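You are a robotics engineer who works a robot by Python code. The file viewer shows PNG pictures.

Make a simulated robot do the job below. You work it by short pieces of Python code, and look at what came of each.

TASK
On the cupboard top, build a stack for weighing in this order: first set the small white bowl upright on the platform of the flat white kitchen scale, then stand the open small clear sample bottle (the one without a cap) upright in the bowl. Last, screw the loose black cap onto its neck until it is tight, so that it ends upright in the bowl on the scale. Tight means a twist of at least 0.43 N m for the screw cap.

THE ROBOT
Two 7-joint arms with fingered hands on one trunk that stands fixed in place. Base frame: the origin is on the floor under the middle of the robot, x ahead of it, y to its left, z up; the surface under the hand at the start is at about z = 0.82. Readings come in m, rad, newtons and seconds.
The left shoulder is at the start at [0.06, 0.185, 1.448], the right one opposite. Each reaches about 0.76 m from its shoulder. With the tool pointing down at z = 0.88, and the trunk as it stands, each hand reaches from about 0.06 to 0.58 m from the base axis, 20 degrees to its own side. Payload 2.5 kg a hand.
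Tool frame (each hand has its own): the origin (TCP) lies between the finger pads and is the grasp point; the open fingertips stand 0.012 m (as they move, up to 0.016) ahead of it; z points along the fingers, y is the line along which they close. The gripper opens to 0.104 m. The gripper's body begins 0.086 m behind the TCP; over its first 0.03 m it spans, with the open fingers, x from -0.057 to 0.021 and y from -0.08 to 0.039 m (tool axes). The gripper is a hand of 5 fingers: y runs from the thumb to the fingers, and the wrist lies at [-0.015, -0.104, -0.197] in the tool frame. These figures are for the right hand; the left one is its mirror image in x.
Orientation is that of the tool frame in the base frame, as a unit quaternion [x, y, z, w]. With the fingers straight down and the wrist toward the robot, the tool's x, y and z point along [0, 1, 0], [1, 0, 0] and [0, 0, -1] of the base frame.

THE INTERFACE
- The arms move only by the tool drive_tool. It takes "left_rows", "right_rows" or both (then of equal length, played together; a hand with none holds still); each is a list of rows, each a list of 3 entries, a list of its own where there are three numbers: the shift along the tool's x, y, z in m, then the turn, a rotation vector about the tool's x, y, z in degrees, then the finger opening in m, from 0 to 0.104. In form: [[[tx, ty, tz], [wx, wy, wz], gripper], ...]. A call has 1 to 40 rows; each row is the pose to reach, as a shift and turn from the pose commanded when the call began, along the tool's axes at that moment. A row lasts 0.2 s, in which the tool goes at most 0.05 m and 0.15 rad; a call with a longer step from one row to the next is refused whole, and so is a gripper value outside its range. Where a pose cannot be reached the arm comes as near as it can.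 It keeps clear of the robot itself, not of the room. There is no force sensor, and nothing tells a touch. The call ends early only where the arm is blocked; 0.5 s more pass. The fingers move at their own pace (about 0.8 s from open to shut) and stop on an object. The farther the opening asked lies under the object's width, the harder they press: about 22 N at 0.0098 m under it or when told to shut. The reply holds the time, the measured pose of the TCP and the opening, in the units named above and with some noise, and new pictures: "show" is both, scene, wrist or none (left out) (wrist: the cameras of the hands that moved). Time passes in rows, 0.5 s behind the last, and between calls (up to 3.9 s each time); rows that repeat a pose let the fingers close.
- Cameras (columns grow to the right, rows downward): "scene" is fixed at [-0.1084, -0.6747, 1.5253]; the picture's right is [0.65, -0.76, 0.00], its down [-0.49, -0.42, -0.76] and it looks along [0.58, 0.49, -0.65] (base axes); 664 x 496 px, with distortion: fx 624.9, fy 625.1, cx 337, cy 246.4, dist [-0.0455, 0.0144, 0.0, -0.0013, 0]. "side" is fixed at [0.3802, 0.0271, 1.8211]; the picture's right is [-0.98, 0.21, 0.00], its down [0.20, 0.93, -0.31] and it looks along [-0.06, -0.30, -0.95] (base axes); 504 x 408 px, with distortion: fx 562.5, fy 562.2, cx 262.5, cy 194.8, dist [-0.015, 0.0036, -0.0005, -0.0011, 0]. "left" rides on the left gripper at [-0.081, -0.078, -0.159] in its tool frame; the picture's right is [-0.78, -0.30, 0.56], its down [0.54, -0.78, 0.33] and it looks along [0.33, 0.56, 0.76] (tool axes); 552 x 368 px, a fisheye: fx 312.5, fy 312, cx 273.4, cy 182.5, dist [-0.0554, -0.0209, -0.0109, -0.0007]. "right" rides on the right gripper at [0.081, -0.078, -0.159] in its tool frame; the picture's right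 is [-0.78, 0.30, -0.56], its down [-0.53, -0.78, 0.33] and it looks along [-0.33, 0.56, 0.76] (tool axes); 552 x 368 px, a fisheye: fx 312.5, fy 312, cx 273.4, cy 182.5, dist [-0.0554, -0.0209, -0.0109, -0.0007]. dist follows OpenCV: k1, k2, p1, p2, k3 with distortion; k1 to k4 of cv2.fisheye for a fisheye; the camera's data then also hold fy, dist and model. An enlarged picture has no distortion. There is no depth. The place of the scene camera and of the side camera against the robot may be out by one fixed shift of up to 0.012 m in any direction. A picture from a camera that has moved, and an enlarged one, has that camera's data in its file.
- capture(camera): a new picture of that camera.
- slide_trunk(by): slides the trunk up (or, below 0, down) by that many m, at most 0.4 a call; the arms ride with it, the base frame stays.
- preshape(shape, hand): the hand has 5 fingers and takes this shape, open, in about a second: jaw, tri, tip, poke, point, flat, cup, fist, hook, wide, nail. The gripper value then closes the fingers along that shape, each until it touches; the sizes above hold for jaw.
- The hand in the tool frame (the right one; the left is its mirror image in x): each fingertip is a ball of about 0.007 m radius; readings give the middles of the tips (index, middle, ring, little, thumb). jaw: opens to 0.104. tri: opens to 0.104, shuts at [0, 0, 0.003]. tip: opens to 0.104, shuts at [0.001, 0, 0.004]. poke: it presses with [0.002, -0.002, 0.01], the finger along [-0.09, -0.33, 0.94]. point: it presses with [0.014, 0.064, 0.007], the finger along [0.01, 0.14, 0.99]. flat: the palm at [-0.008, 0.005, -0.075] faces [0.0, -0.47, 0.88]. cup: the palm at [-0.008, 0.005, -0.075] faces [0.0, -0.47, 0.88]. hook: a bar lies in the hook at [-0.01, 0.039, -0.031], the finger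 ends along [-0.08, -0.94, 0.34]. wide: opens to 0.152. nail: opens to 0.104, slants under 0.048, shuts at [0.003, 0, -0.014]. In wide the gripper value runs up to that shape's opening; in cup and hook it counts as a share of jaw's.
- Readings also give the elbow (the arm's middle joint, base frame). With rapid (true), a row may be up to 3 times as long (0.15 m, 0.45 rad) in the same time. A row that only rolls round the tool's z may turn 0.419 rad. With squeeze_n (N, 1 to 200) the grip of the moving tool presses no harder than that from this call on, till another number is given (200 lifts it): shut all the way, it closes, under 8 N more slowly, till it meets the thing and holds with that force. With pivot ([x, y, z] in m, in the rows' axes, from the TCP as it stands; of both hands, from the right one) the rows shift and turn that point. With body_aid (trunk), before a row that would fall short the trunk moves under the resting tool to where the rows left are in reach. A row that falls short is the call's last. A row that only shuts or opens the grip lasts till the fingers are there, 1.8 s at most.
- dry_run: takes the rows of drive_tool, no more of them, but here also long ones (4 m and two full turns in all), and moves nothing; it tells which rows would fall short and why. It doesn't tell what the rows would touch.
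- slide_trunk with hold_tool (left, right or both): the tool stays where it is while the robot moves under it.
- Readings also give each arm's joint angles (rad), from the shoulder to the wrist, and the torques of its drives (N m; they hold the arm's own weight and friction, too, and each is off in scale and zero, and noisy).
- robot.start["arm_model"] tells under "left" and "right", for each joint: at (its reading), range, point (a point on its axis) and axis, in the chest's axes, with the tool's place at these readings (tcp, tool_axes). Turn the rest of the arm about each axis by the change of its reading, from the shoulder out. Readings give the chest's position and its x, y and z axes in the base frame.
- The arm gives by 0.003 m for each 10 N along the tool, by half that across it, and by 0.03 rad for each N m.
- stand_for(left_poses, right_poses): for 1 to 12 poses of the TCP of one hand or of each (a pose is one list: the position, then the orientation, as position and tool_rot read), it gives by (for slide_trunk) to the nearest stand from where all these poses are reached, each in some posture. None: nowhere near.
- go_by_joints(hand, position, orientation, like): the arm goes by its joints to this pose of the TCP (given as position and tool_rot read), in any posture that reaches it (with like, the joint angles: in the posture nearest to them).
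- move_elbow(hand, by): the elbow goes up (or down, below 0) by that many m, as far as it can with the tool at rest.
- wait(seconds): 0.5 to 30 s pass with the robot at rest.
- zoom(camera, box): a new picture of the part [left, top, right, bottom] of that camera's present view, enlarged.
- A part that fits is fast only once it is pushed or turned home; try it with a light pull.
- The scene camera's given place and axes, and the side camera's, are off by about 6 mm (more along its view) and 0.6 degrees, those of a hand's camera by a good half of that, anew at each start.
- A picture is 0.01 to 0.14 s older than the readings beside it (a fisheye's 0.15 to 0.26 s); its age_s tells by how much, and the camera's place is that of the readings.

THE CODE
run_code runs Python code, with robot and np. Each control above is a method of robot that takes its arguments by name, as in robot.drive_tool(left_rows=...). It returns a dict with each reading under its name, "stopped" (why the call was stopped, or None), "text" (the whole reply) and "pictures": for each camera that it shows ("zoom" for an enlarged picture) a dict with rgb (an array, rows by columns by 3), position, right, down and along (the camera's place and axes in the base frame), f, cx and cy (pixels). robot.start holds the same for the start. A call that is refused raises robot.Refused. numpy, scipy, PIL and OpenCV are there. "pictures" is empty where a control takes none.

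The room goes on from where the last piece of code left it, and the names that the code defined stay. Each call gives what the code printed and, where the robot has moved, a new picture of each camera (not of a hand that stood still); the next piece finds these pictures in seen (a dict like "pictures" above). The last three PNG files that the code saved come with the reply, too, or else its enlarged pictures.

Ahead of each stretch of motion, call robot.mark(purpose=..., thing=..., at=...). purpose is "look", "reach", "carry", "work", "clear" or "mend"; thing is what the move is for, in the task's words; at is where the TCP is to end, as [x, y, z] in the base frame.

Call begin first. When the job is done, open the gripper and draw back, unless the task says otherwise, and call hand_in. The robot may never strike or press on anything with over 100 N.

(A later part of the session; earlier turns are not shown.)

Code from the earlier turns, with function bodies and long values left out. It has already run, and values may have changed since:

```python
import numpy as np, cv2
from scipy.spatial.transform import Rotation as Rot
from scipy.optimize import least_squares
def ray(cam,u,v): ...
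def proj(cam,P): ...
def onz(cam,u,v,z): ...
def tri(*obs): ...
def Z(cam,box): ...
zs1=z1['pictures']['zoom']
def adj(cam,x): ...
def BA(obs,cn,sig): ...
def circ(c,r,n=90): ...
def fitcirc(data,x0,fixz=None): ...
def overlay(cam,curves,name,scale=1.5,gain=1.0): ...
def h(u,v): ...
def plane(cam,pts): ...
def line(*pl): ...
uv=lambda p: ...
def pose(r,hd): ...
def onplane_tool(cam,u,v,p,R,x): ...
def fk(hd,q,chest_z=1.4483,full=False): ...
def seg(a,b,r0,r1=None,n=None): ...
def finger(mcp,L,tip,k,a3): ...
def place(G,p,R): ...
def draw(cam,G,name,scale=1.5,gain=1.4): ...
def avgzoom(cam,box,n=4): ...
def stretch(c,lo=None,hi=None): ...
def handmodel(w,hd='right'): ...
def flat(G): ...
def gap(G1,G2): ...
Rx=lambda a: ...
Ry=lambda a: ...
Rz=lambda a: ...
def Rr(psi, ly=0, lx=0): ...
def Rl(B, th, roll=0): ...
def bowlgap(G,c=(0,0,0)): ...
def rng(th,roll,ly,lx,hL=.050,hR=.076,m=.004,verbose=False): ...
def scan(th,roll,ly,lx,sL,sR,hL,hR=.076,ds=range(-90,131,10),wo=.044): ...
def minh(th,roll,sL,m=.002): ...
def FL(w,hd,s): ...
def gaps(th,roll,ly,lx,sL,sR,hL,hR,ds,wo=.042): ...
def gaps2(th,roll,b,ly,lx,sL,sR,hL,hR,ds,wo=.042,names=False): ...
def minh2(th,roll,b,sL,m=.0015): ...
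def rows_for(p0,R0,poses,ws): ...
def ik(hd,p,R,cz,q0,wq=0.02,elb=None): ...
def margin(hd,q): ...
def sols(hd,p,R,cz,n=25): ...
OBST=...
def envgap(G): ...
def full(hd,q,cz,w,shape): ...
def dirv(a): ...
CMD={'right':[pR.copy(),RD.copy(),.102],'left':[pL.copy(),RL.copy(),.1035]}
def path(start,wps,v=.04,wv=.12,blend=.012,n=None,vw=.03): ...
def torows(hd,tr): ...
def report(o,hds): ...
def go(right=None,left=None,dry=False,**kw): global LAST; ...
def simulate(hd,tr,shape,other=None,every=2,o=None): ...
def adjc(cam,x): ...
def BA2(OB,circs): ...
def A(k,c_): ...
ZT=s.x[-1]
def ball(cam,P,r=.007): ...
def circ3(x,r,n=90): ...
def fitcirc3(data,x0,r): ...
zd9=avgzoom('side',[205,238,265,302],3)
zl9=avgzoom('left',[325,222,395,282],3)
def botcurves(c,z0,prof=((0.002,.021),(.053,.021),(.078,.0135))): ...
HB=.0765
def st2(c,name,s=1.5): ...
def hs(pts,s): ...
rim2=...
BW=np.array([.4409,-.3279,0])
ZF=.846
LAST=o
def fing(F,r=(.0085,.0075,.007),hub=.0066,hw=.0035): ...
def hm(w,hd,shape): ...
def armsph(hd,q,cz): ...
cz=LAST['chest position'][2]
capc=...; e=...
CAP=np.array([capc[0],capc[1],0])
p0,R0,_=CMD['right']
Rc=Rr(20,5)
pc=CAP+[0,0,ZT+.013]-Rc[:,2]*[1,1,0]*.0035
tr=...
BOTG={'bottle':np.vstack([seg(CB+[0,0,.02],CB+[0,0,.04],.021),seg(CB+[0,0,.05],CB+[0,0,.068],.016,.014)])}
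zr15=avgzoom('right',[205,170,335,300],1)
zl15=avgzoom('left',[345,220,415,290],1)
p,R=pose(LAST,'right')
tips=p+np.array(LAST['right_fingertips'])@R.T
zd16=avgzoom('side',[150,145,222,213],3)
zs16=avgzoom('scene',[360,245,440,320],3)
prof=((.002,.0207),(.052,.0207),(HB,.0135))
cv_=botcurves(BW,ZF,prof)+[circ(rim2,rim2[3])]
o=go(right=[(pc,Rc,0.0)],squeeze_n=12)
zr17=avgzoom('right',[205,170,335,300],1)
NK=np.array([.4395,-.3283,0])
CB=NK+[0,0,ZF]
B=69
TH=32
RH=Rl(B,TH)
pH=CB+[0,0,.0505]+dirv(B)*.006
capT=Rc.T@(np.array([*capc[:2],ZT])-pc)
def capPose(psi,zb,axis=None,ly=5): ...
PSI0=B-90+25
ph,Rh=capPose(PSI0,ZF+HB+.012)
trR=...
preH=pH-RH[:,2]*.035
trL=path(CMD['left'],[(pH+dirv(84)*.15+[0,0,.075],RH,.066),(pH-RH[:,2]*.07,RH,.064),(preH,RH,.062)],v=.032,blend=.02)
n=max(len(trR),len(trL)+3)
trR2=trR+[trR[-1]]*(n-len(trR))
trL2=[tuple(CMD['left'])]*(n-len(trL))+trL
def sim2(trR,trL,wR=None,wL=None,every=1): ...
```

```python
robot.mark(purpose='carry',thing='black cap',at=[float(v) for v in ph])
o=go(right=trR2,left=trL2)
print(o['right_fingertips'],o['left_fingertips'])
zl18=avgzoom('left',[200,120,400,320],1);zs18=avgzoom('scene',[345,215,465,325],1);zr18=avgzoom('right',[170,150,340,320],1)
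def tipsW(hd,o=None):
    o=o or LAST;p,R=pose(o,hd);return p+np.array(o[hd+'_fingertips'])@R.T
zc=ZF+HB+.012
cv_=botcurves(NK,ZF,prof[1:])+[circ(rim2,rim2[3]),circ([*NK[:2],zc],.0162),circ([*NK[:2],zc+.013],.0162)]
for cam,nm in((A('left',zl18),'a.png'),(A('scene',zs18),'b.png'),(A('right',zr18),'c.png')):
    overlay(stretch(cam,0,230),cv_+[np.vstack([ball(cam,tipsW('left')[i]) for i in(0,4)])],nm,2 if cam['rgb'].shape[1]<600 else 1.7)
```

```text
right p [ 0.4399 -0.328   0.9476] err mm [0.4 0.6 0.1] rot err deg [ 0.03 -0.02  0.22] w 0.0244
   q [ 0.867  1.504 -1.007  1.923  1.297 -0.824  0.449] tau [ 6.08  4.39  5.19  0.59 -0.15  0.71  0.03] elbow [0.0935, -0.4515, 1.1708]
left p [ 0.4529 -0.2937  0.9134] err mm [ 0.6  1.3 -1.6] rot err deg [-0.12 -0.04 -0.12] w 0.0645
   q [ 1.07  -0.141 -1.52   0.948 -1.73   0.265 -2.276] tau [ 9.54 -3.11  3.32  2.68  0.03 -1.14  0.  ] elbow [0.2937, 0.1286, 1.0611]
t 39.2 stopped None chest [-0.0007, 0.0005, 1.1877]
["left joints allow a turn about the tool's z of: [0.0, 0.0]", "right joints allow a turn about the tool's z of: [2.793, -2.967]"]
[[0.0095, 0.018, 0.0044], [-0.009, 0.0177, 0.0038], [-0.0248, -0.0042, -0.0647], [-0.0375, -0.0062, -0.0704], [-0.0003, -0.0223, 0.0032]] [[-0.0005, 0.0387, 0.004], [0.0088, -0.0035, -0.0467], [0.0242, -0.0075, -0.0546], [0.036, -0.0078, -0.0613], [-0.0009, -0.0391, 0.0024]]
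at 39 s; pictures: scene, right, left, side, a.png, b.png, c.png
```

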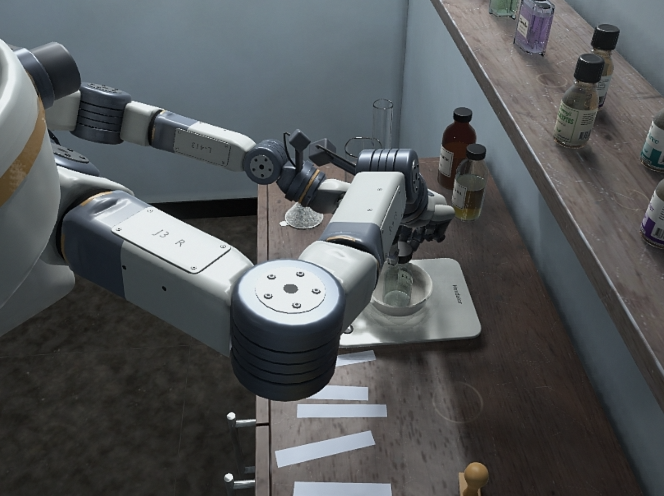

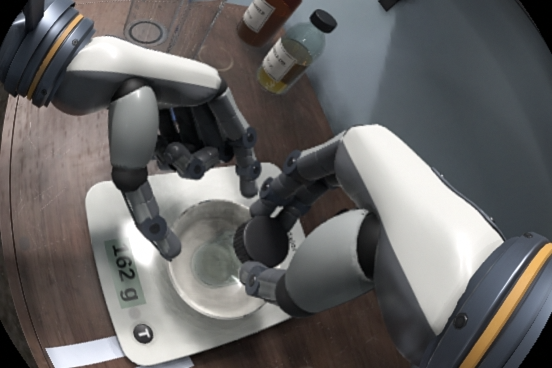

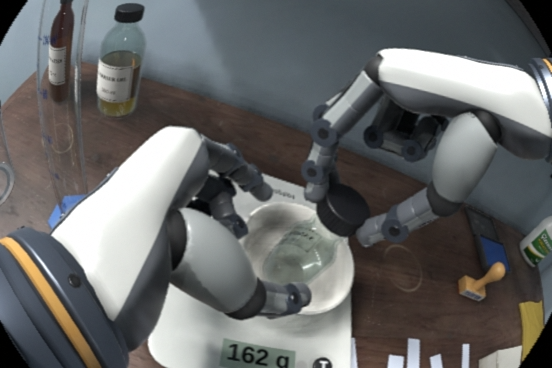

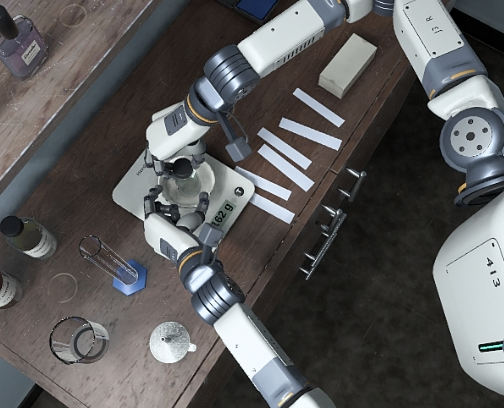

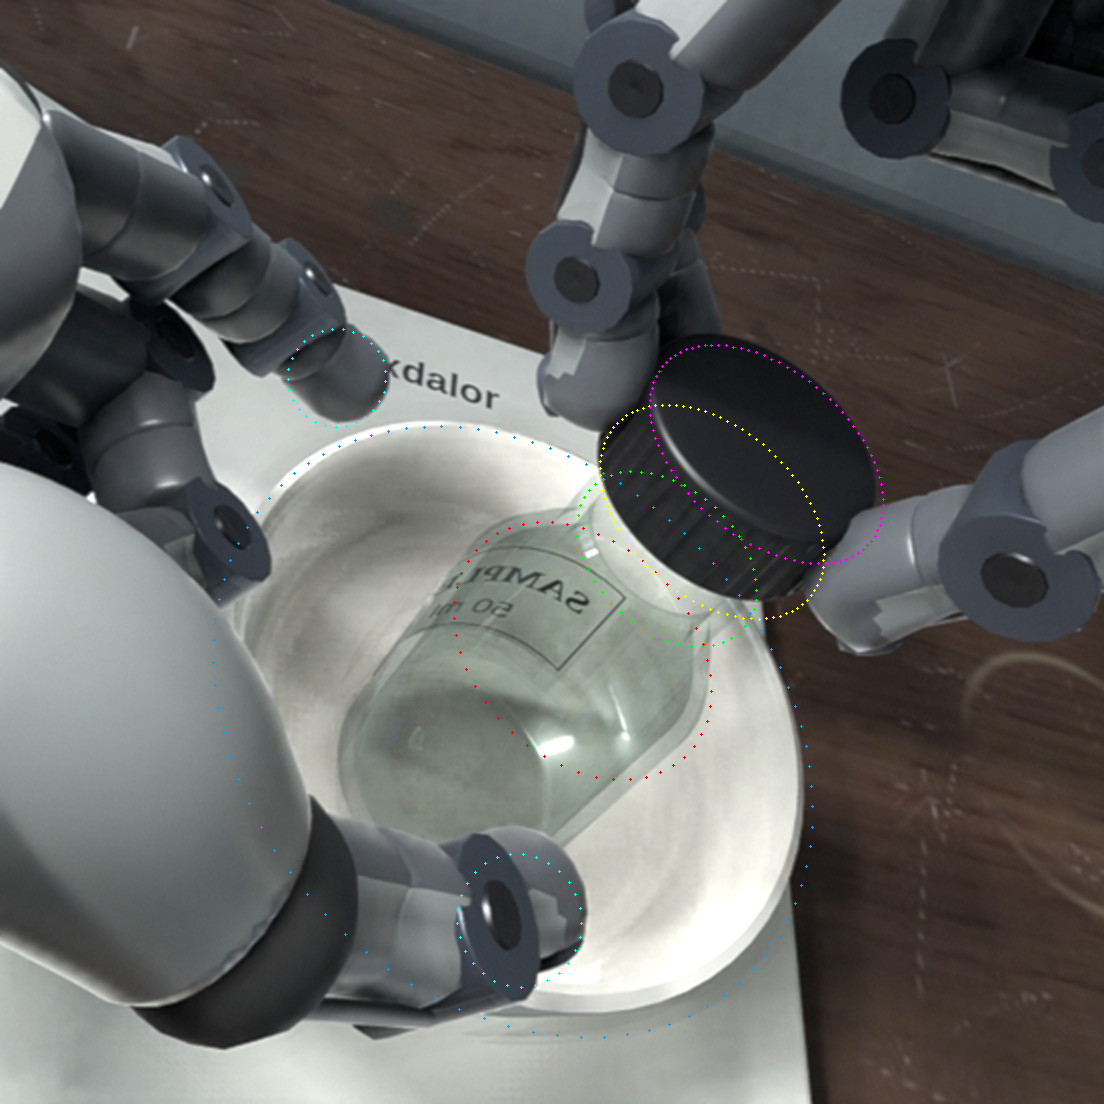

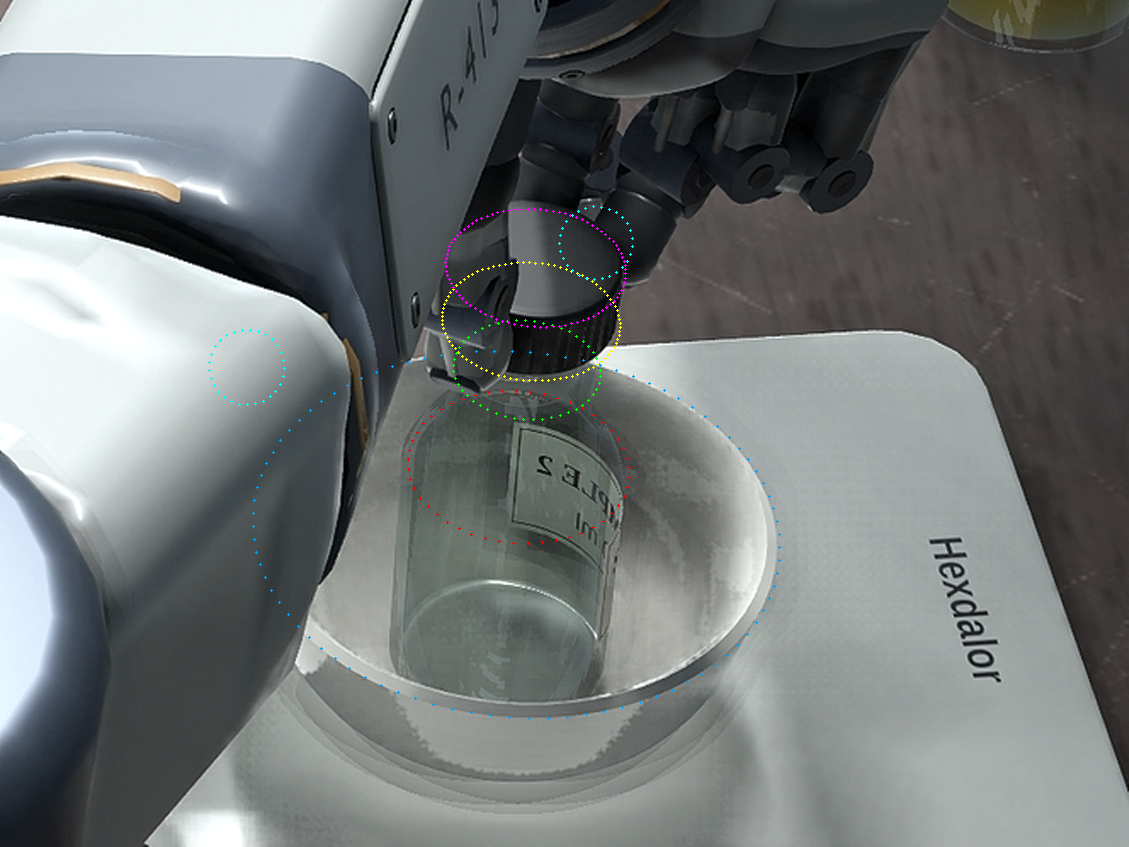

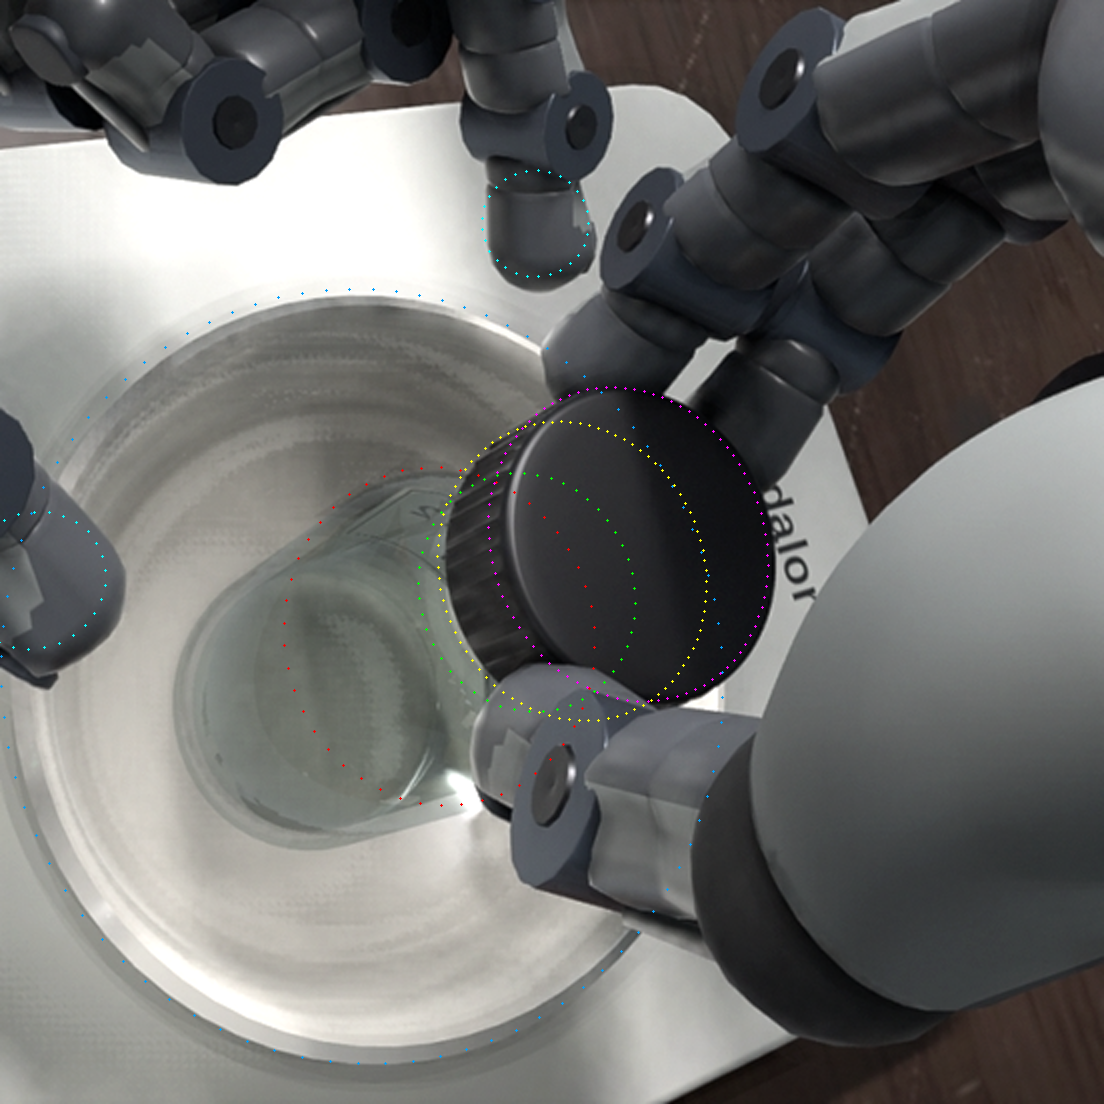

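```python
robot.mark(purpose='reach',thing='open sample bottle',at=[float(v) for v in pH])
o=go(left=path(CMD['left'],[(pH,RH,.056)],n=5))
print(o['left_fingertips'])
zl19=avgzoom('left',[180,130,380,330],1);zs19=avgzoom('scene',[345,215,465,325],1);zr19=avgzoom('right',[130,140,330,340],1)
for cam,nm in((A('left',zl19),'a.png'),(A('scene',zs19),'b.png'),(A('right',zr19),'c.png')):
    overlay(stretch(cam,0,230),cv_[:3]+[np.vstack([ball(cam,tipsW('left')[i]) for i in(0,4)])],nm,2 if cam['rgb'].shape[1]<600 else 1.7)
```

```text
left p [ 0.4425 -0.3234  0.8957] err mm [ 0.8 -0.7 -0.8] rot err deg [-0.07 -0.01 -0.04] w 0.0567
   q [ 1.014 -0.271 -1.501  0.778 -1.635  0.243 -2.443] tau [ 9.3  -4.36  2.81  2.35  0.15 -1.05 -0.1 ] elbow [0.2762, 0.0961, 1.0542]
t 40.7 stopped None chest [-0.0007, 0.0005, 1.1877]
["left joints allow a turn about the tool's z of: [0.0, 0.0]"]
[[0.0003, 0.0342, 0.004], [0.0088, -0.0035, -0.0467], [0.0242, -0.0075, -0.0546], [0.0371, -0.0074, -0.0621], [-0.0002, -0.0357, 0.0032]]
at 41 s; pictures: scene, left, side, a.png, b.png, c.png
```

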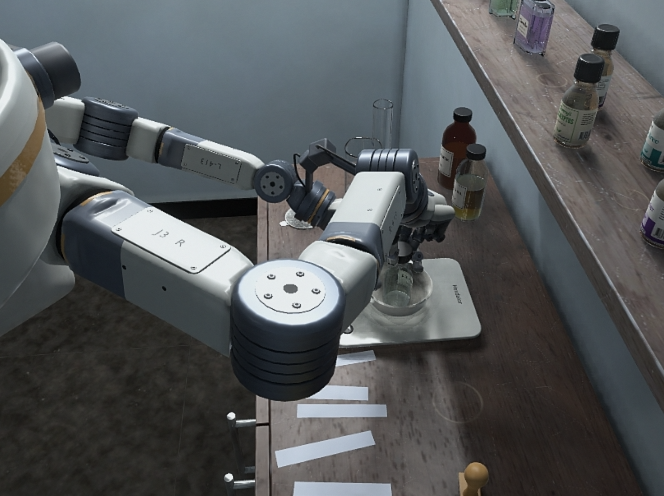

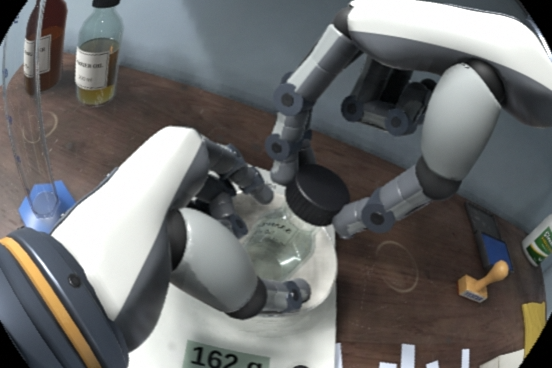

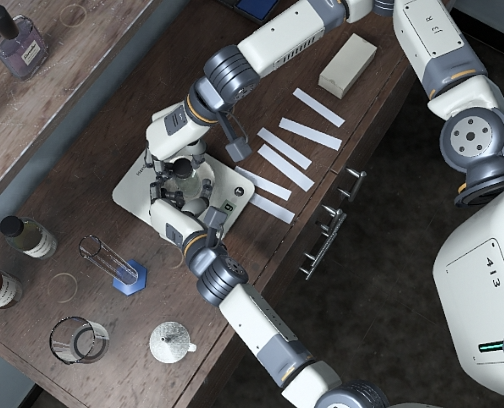

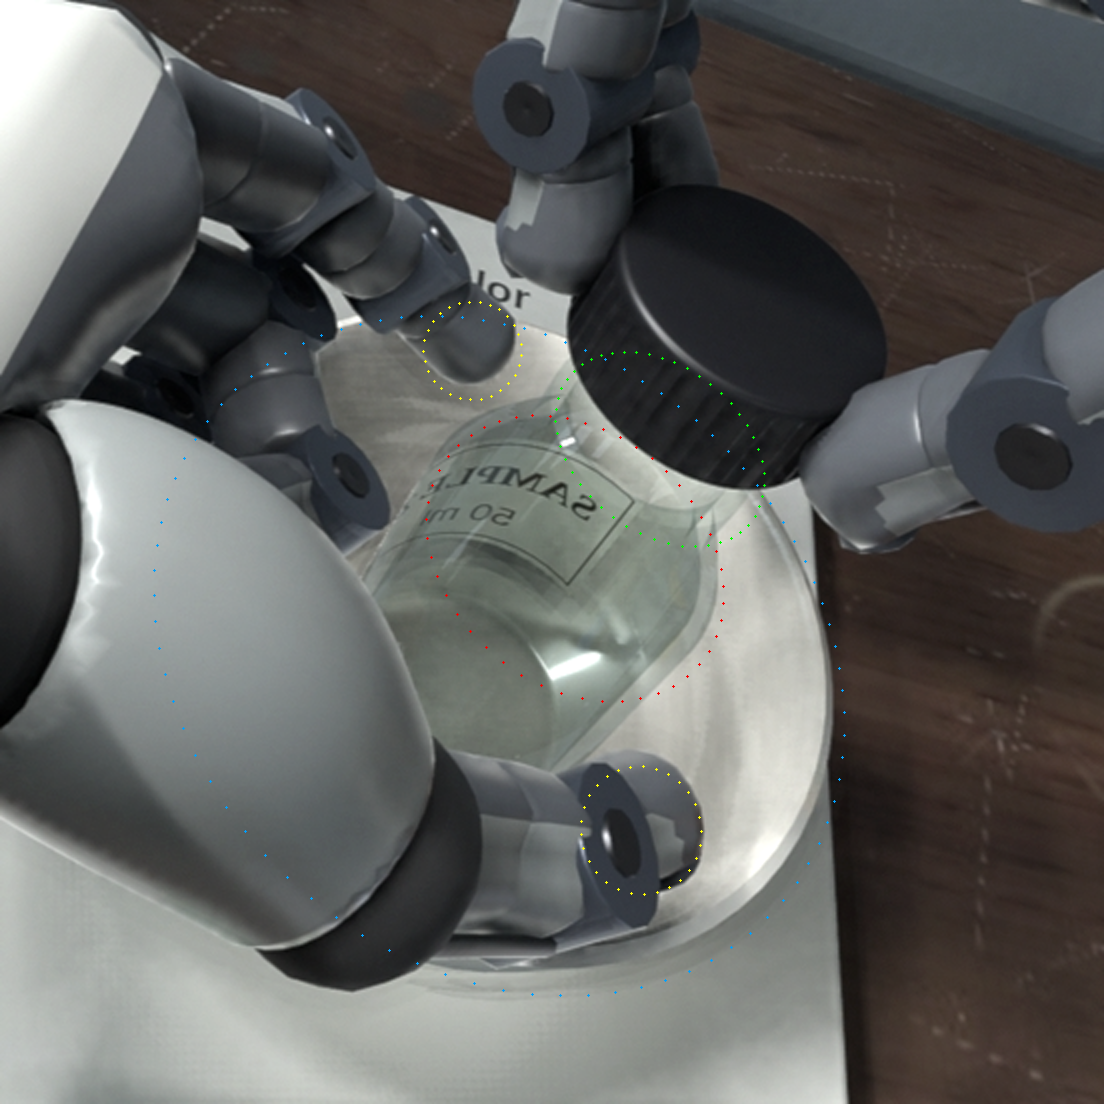

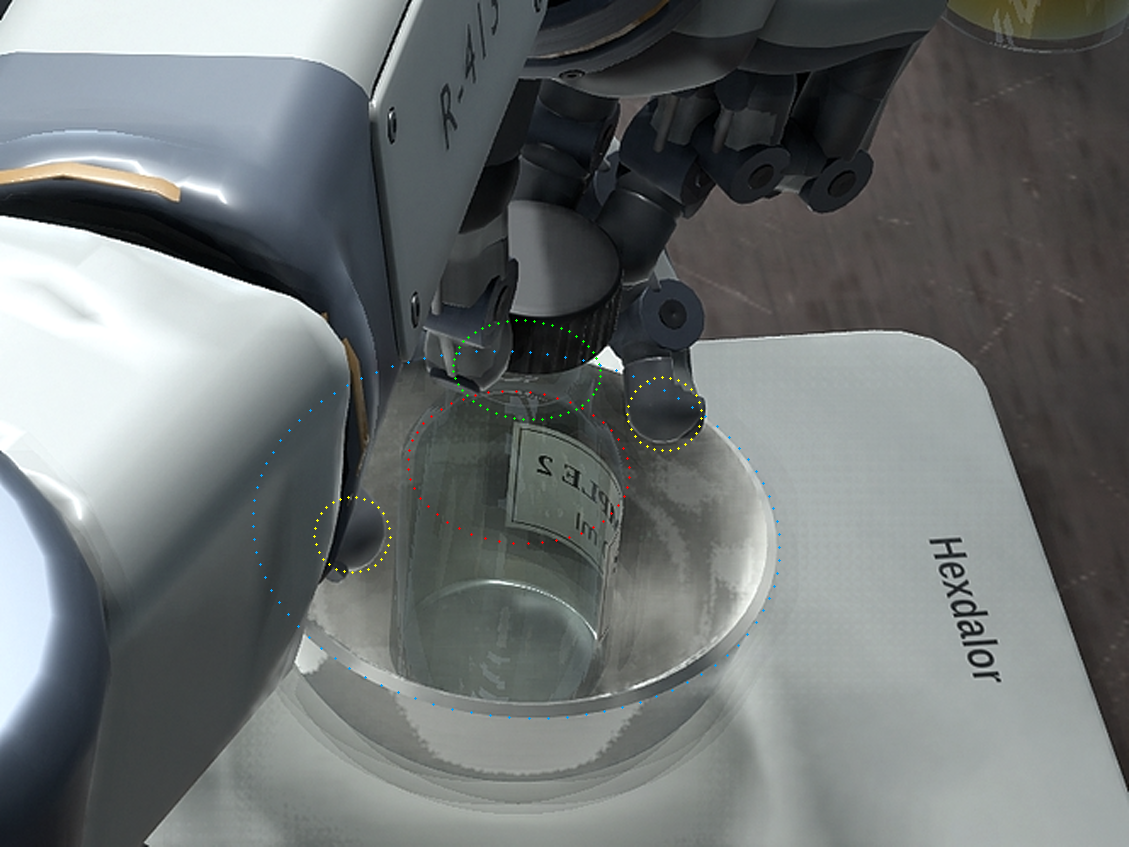

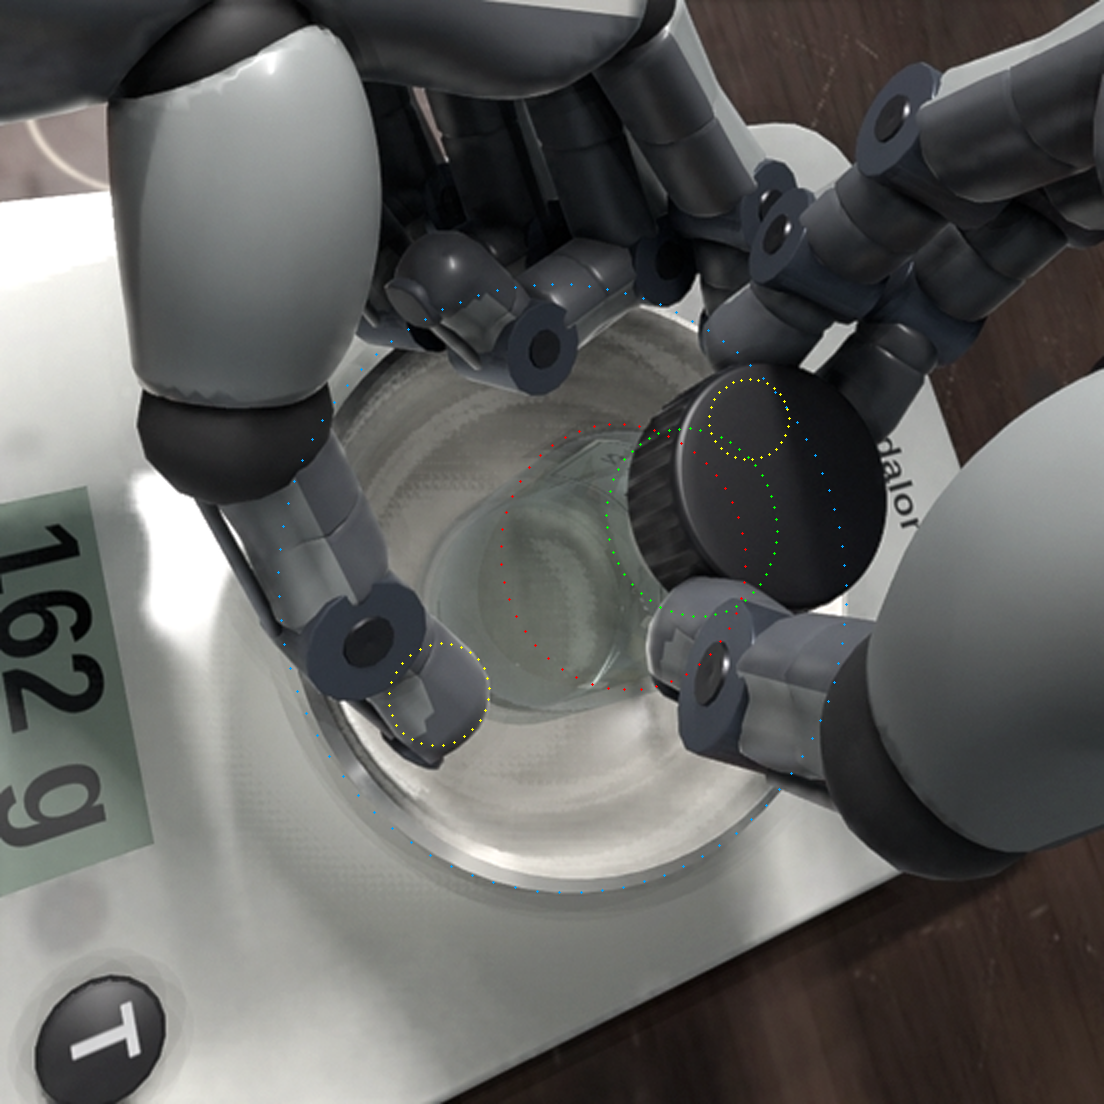

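```python
robot.mark(purpose='work',thing='open sample bottle (hold it for the cap)',at=[float(v) for v in pH])
o=go(left=[(pH,RH,.046),(pH,RH,.028)],squeeze_n=200)
print(o['left_fingertips'])
zl20=avgzoom('left',[220,145,370,295],2);zs20=avgzoom('scene',[360,235,445,320],2);zr20=avgzoom('right',[175,185,315,325],2);zd20=avgzoom('side',[150,140,222,212],2)
for cam,nm in((A('left',zl20),'a.png'),(A('scene',zs20),'b.png'),(A('right',zr20),'c.png')):
    overlay(stretch(cam,0,200),cv_[:3],nm,2 if cam['rgb'].shape[1]<600 else 1.7)
```

```text
left p [ 0.4427 -0.3232  0.8954] err mm [ 1.  -0.5 -1.1] rot err deg [-0.   -0.03 -0.22] w 0.0347
   q [ 1.014 -0.271 -1.501  0.778 -1.635  0.243 -2.442] tau [ 9.64 -4.36  2.65  2.84  0.12 -1.15 -0.07] elbow [0.2762, 0.0961, 1.0542]
t 42.2 stopped None chest [-0.0007, 0.0005, 1.1877]
["left joints allow a turn about the tool's z of: [0.0, 0.0]"]
[[-0.0016, 0.0236, 0.0035], [0.009, -0.0035, -0.052], [0.0248, -0.007, -0.06], [0.036, -0.0079, -0.0668], [-0.0001, -0.0245, 0.002]]
at 42 s; pictures: scene, left, side, a.png, b.png, c.png
```

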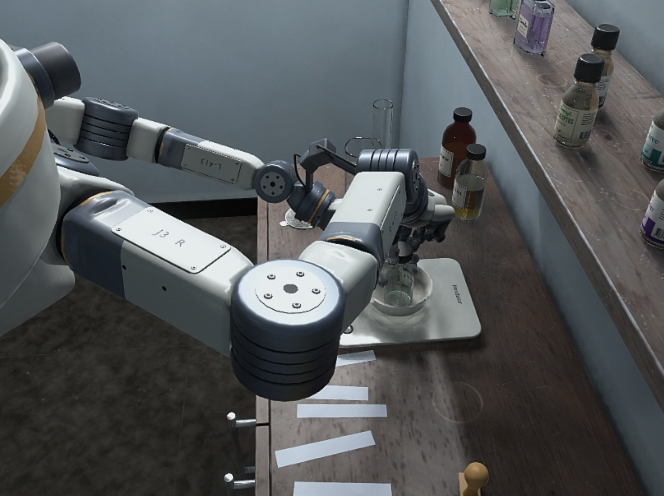

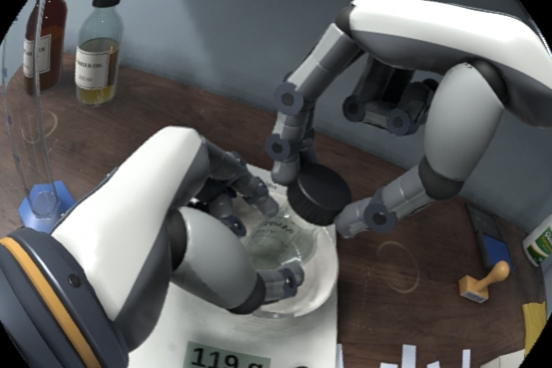

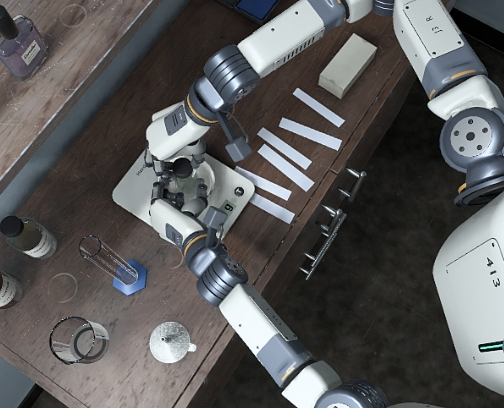

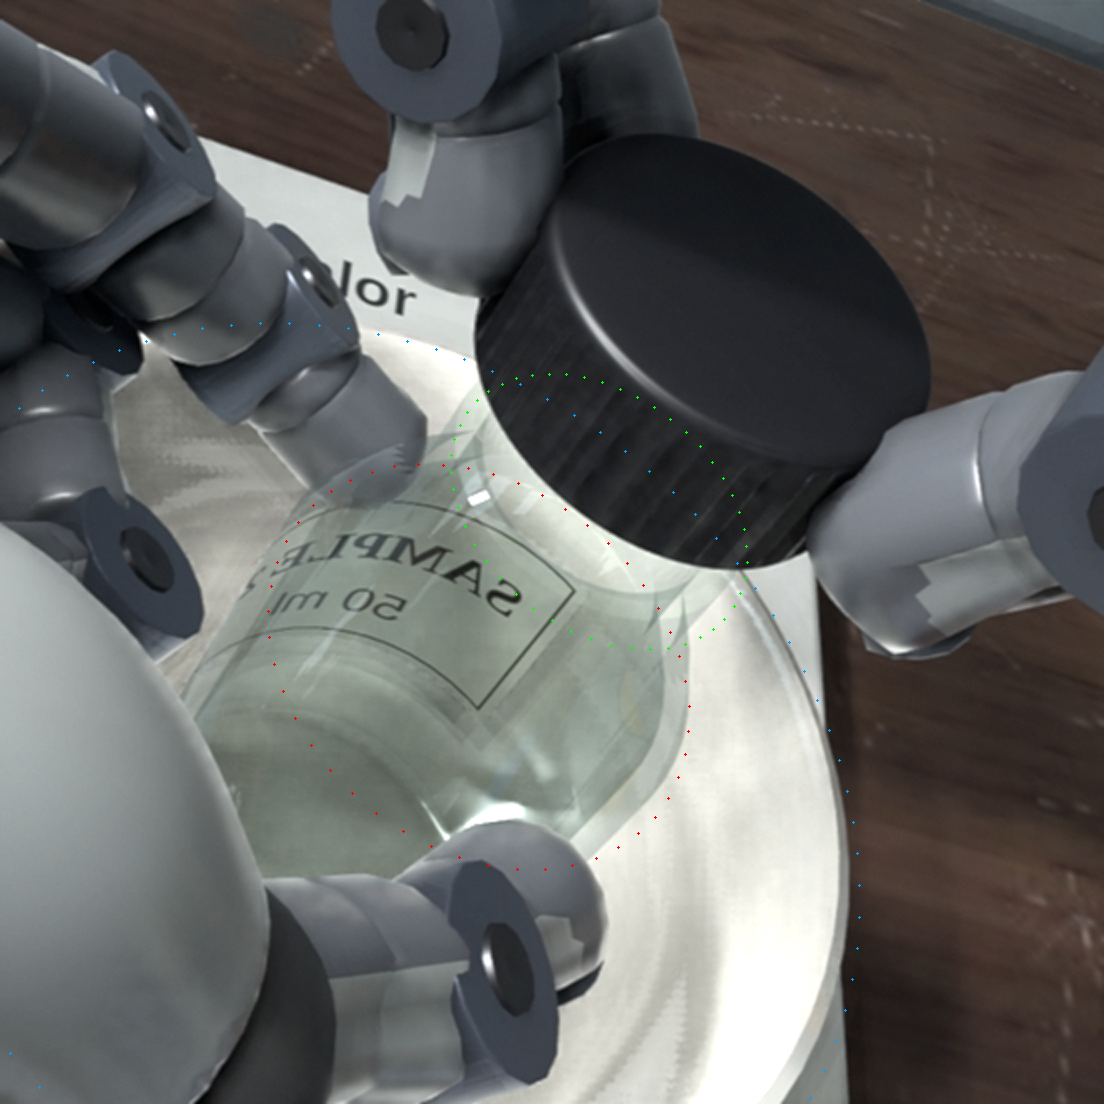

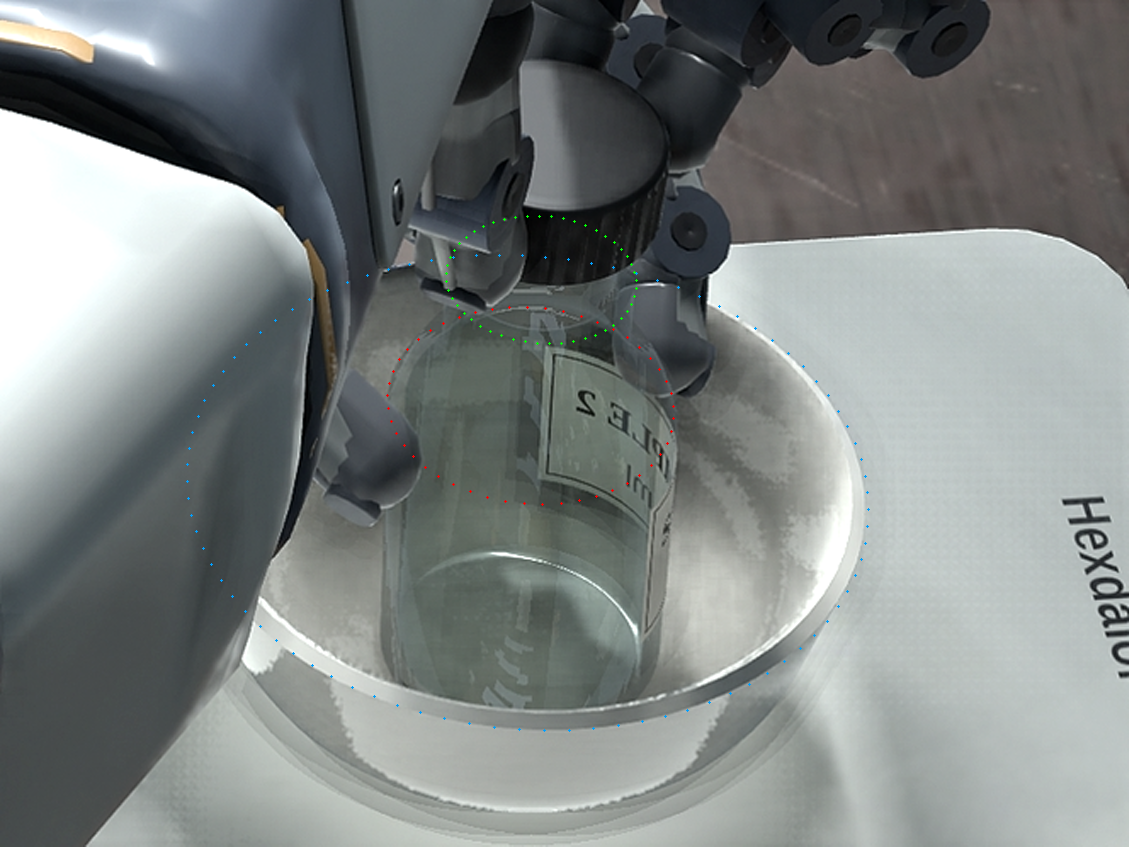

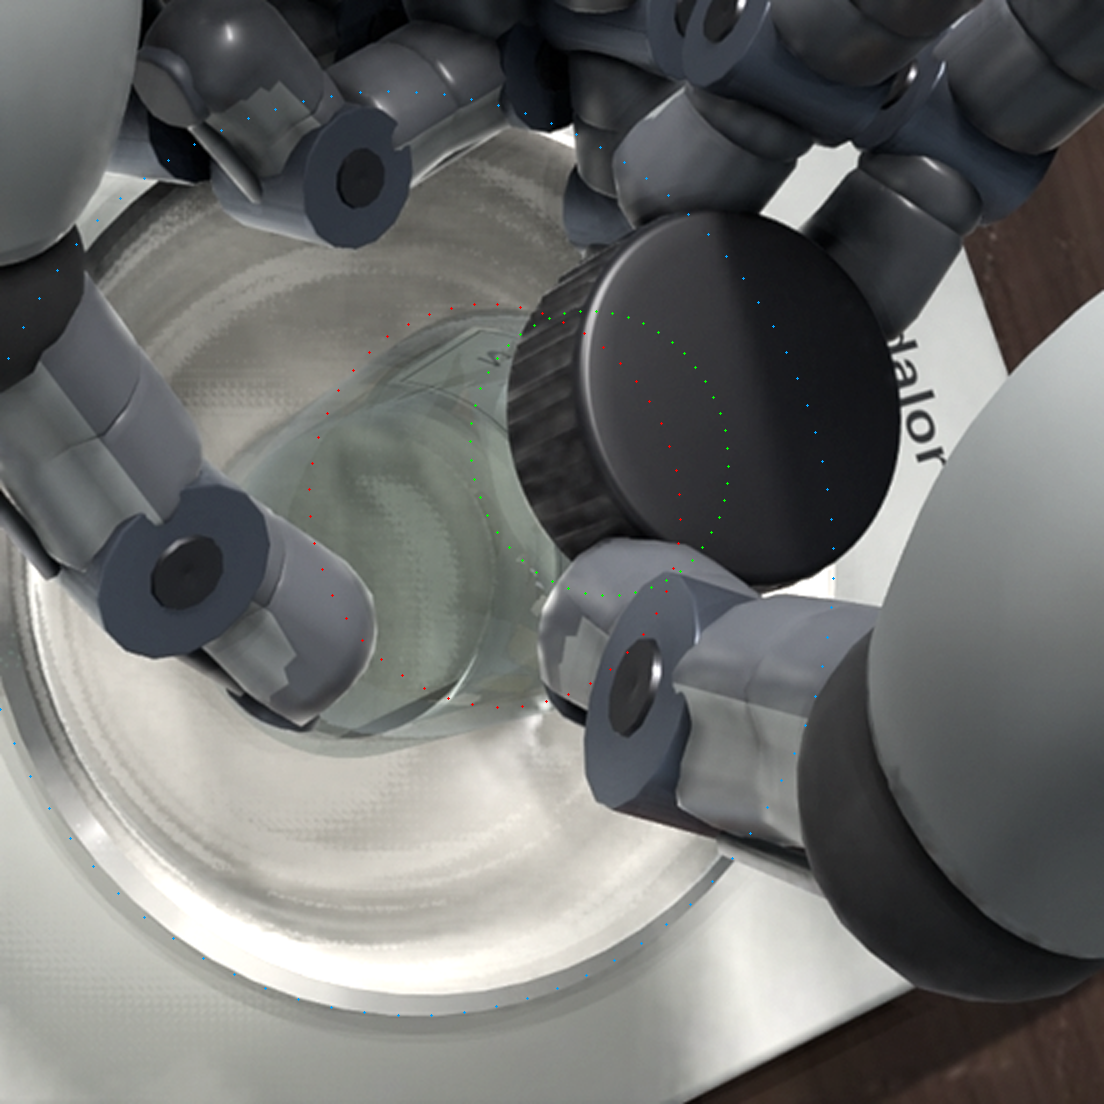

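```python
def cdist_err(cam,u,v,cen,n,r):
    o_,d=ray(cam,u,v);p=o_+d*((cen-o_)@n)/(d@n);return np.linalg.norm(p-cen)-r
def shift(cam,t):
    c=dict(cam);c['position']=cam['position']+t;return c
def nrm(x):return Rot.from_rotvec([x[0],x[1],0]).as_matrix()[:,2]
def silh(cam,u,v,cen,n,r):
    o_,d=ray(cam,u,v);m=np.cross(d,n);m/=np.linalg.norm(m);return abs((cen-o_)@m)-r
VW={'l':A('left',zl20),'r':A('right',zr20),'s':A('scene',zs20)}
D={'l':dict(s=2,rim=[(365,330),(420,342),(470,357),(745,575),(800,660),(838,770),(849,870),(840,980),(812,1075),(145,342)],
   top=[(570,165),(610,141),(660,133),(740,148),(820,196),(890,270),(925,345),(930,390)],bot=[(475,345),(488,405),(530,470),(600,533),(680,564),(735,569),(790,557)],bev=[(555,245),(585,315),(630,370),(700,425),(770,455)],
   body=[(185,685),(230,605),(265,548),(640,810),(600,847)],neck=[(462,415),(478,390),(730,582),(705,612)]),
 'r':dict(s=2,rim=[(80,248),(130,198),(0,660),(25,765),(80,860),(170,945),(280,1000),(410,1017),(540,998),(650,945),(725,875),(560,138)],
   top=[(660,220),(720,210),(790,228),(855,285),(893,360),(900,430),(880,515),(830,570),(770,588)],bot=[(530,320),(511,370),(508,430),(525,495),(570,555)],bev=[(620,258),(595,305),(588,370),(600,445),(640,520)],
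   body=[(260,450),(330,395),(400,750),(470,733)],neck=[]),
 's':dict(s=1.7,rim=[(720,298),(790,350),(845,425),(865,510),(845,595),(780,672),(680,718),(560,730),(440,715),(330,675),(255,620)],
   top=[(525,60),(580,64),(635,92),(668,140)],bot=[(525,283),(580,285),(625,270),(655,238)],bev=[(664,165),(640,193),(590,207),(535,206)],
   body=[(384,550),(380,630),(674,480),(660,650)],neck=[])}
def fitall(VW,D,x0cap,x0bot):
    ks=list(VW)
    def res(x):
        r_=[];cc=x[:3];cn_=nrm(x[3:5]);bc_=np.r_[x[5:7],ZF+.05];bn=nrm(x[7:9]);rc=np.r_[x[9:11],rim2[2]];Hc=x[11];rb=x[12];rr=x[13]
        for i,k in enumerate(ks):
            t=x[14+3*i:17+3*i];cam=shift(VW[k],t);d=D[k];sg=.0004 if k in'sd' else .0002
            r_+=list(t/(.0003 if k in'sd' else .002))
            for u,v in hs(d.get('rim',[]),d['s']):r_.append(cdist_err(cam,u,v,rc,np.array([0,0,1.]),rr)/sg/1.5)
            for u,v in hs(d.get('top',[]),d['s']):r_.append(cdist_err(cam,u,v,cc+cn_*(Hc-.0004),cn_,.0158)/sg)
            for u,v in hs(d.get('bev',[]),d['s']):r_.append(cdist_err(cam,u,v,cc+cn_*(Hc-.0004),cn_,.0155)/sg/2)
            for u,v in hs(d.get('bot',[]),d['s']):r_.append(cdist_err(cam,u,v,cc,cn_,.0162)/sg)
            for u,v in hs(d.get('body',[]),d['s']):r_.append(silh(cam,u,v,bc_,bn,rb)/sg/1.5)
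            for u,v in hs(d.get('neck',[]),d['s']):r_.append(silh(cam,u,v,bc_,bn,.0132)/sg/2)
        r_+=[(Hc-.0135)/.001,(rb-.0207)/.0003,(rr-.0497)/.0003,x[7]/.05,x[8]/.05]
        return np.array(r_)
    s=least_squares(res,np.r_[x0cap,0,0,x0bot[:2],0,0,rim2[:2],.0135,.0207,.0497,np.zeros(3*len(ks))],x_scale=1e-3);x=s.x
    sd=np.sqrt(np.diag(np.linalg.inv(s.jac.T@s.jac)))
    bn=nrm(x[7:9]);mouth=np.r_[x[5:7],ZF+.05]+bn*(HB-.05)
    print('cap bottom',x[:3],'tilt',np.degrees(x[3:5]).round(1),'+-',np.degrees(sd[3:5]).round(1),'H',x[11].round(4))
    print('bottle',x[5:7],'tilt',np.degrees(x[7:9]).round(1),'+-',np.degrees(sd[7:9]).round(1),'mouth',mouth,'rim',x[9:11],'shifts',x[14:].reshape(-1,3)*1000,'rms',np.sqrt(np.mean(s.fun**2)))
    return x,mouth,{k:shift(VW[k],x[14+3*i:17+3*i]) for i,k in enumerate(ks)}
X,mouth,VS=fitall(VW,D,[*NK[:2],zc],NK)
def showfit(X,VS,D,names='abc'):
    cn_=nrm(X[3:5]);bn=nrm(X[7:9]);b0=np.r_[X[5:7],ZF+.05]
    cv=[circ3(np.r_[X[:3],X[3:5]],.0162),circ3(np.r_[X[:3]+cn_*X[11],X[3:5]],.0158),circ3(np.r_[b0+bn*(HB-.05),X[7:9]],.0132),circ3(np.r_[b0+bn*.002,X[7:9]],X[12]),circ3(np.r_[b0-bn*.047,X[7:9]],X[12])]
    for (k,cam),nm in zip(VS.items(),names):overlay(stretch(cam,0,200),cv,nm+'.png',2 if cam['rgb'].shape[1]<600 else 1.7)
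VS['d']=A('side',zd20)
showfit(X,{k:VS[k] for k in'lrd'},D)
```

```text
cap bottom [ 0.44   -0.3282  0.9359] tilt [ 1.6 -0.4] +- [0.4 0.4] H 0.0137
bottle [ 0.4398 -0.329 ] tilt [-0.9 -0.8] +- [0.6 0.3] mouth [ 0.4394 -0.3286  0.9225] rim [ 0.4406 -0.328 ] shifts [[-1.226   0.1083  0.0939]
 [ 0.5838  0.7087 -0.4357]
 [ 0.0144 -0.0184 -0.0851]] rms 1.0679934874973676
at 42 s; pictures: a.png, b.png, c.png
```

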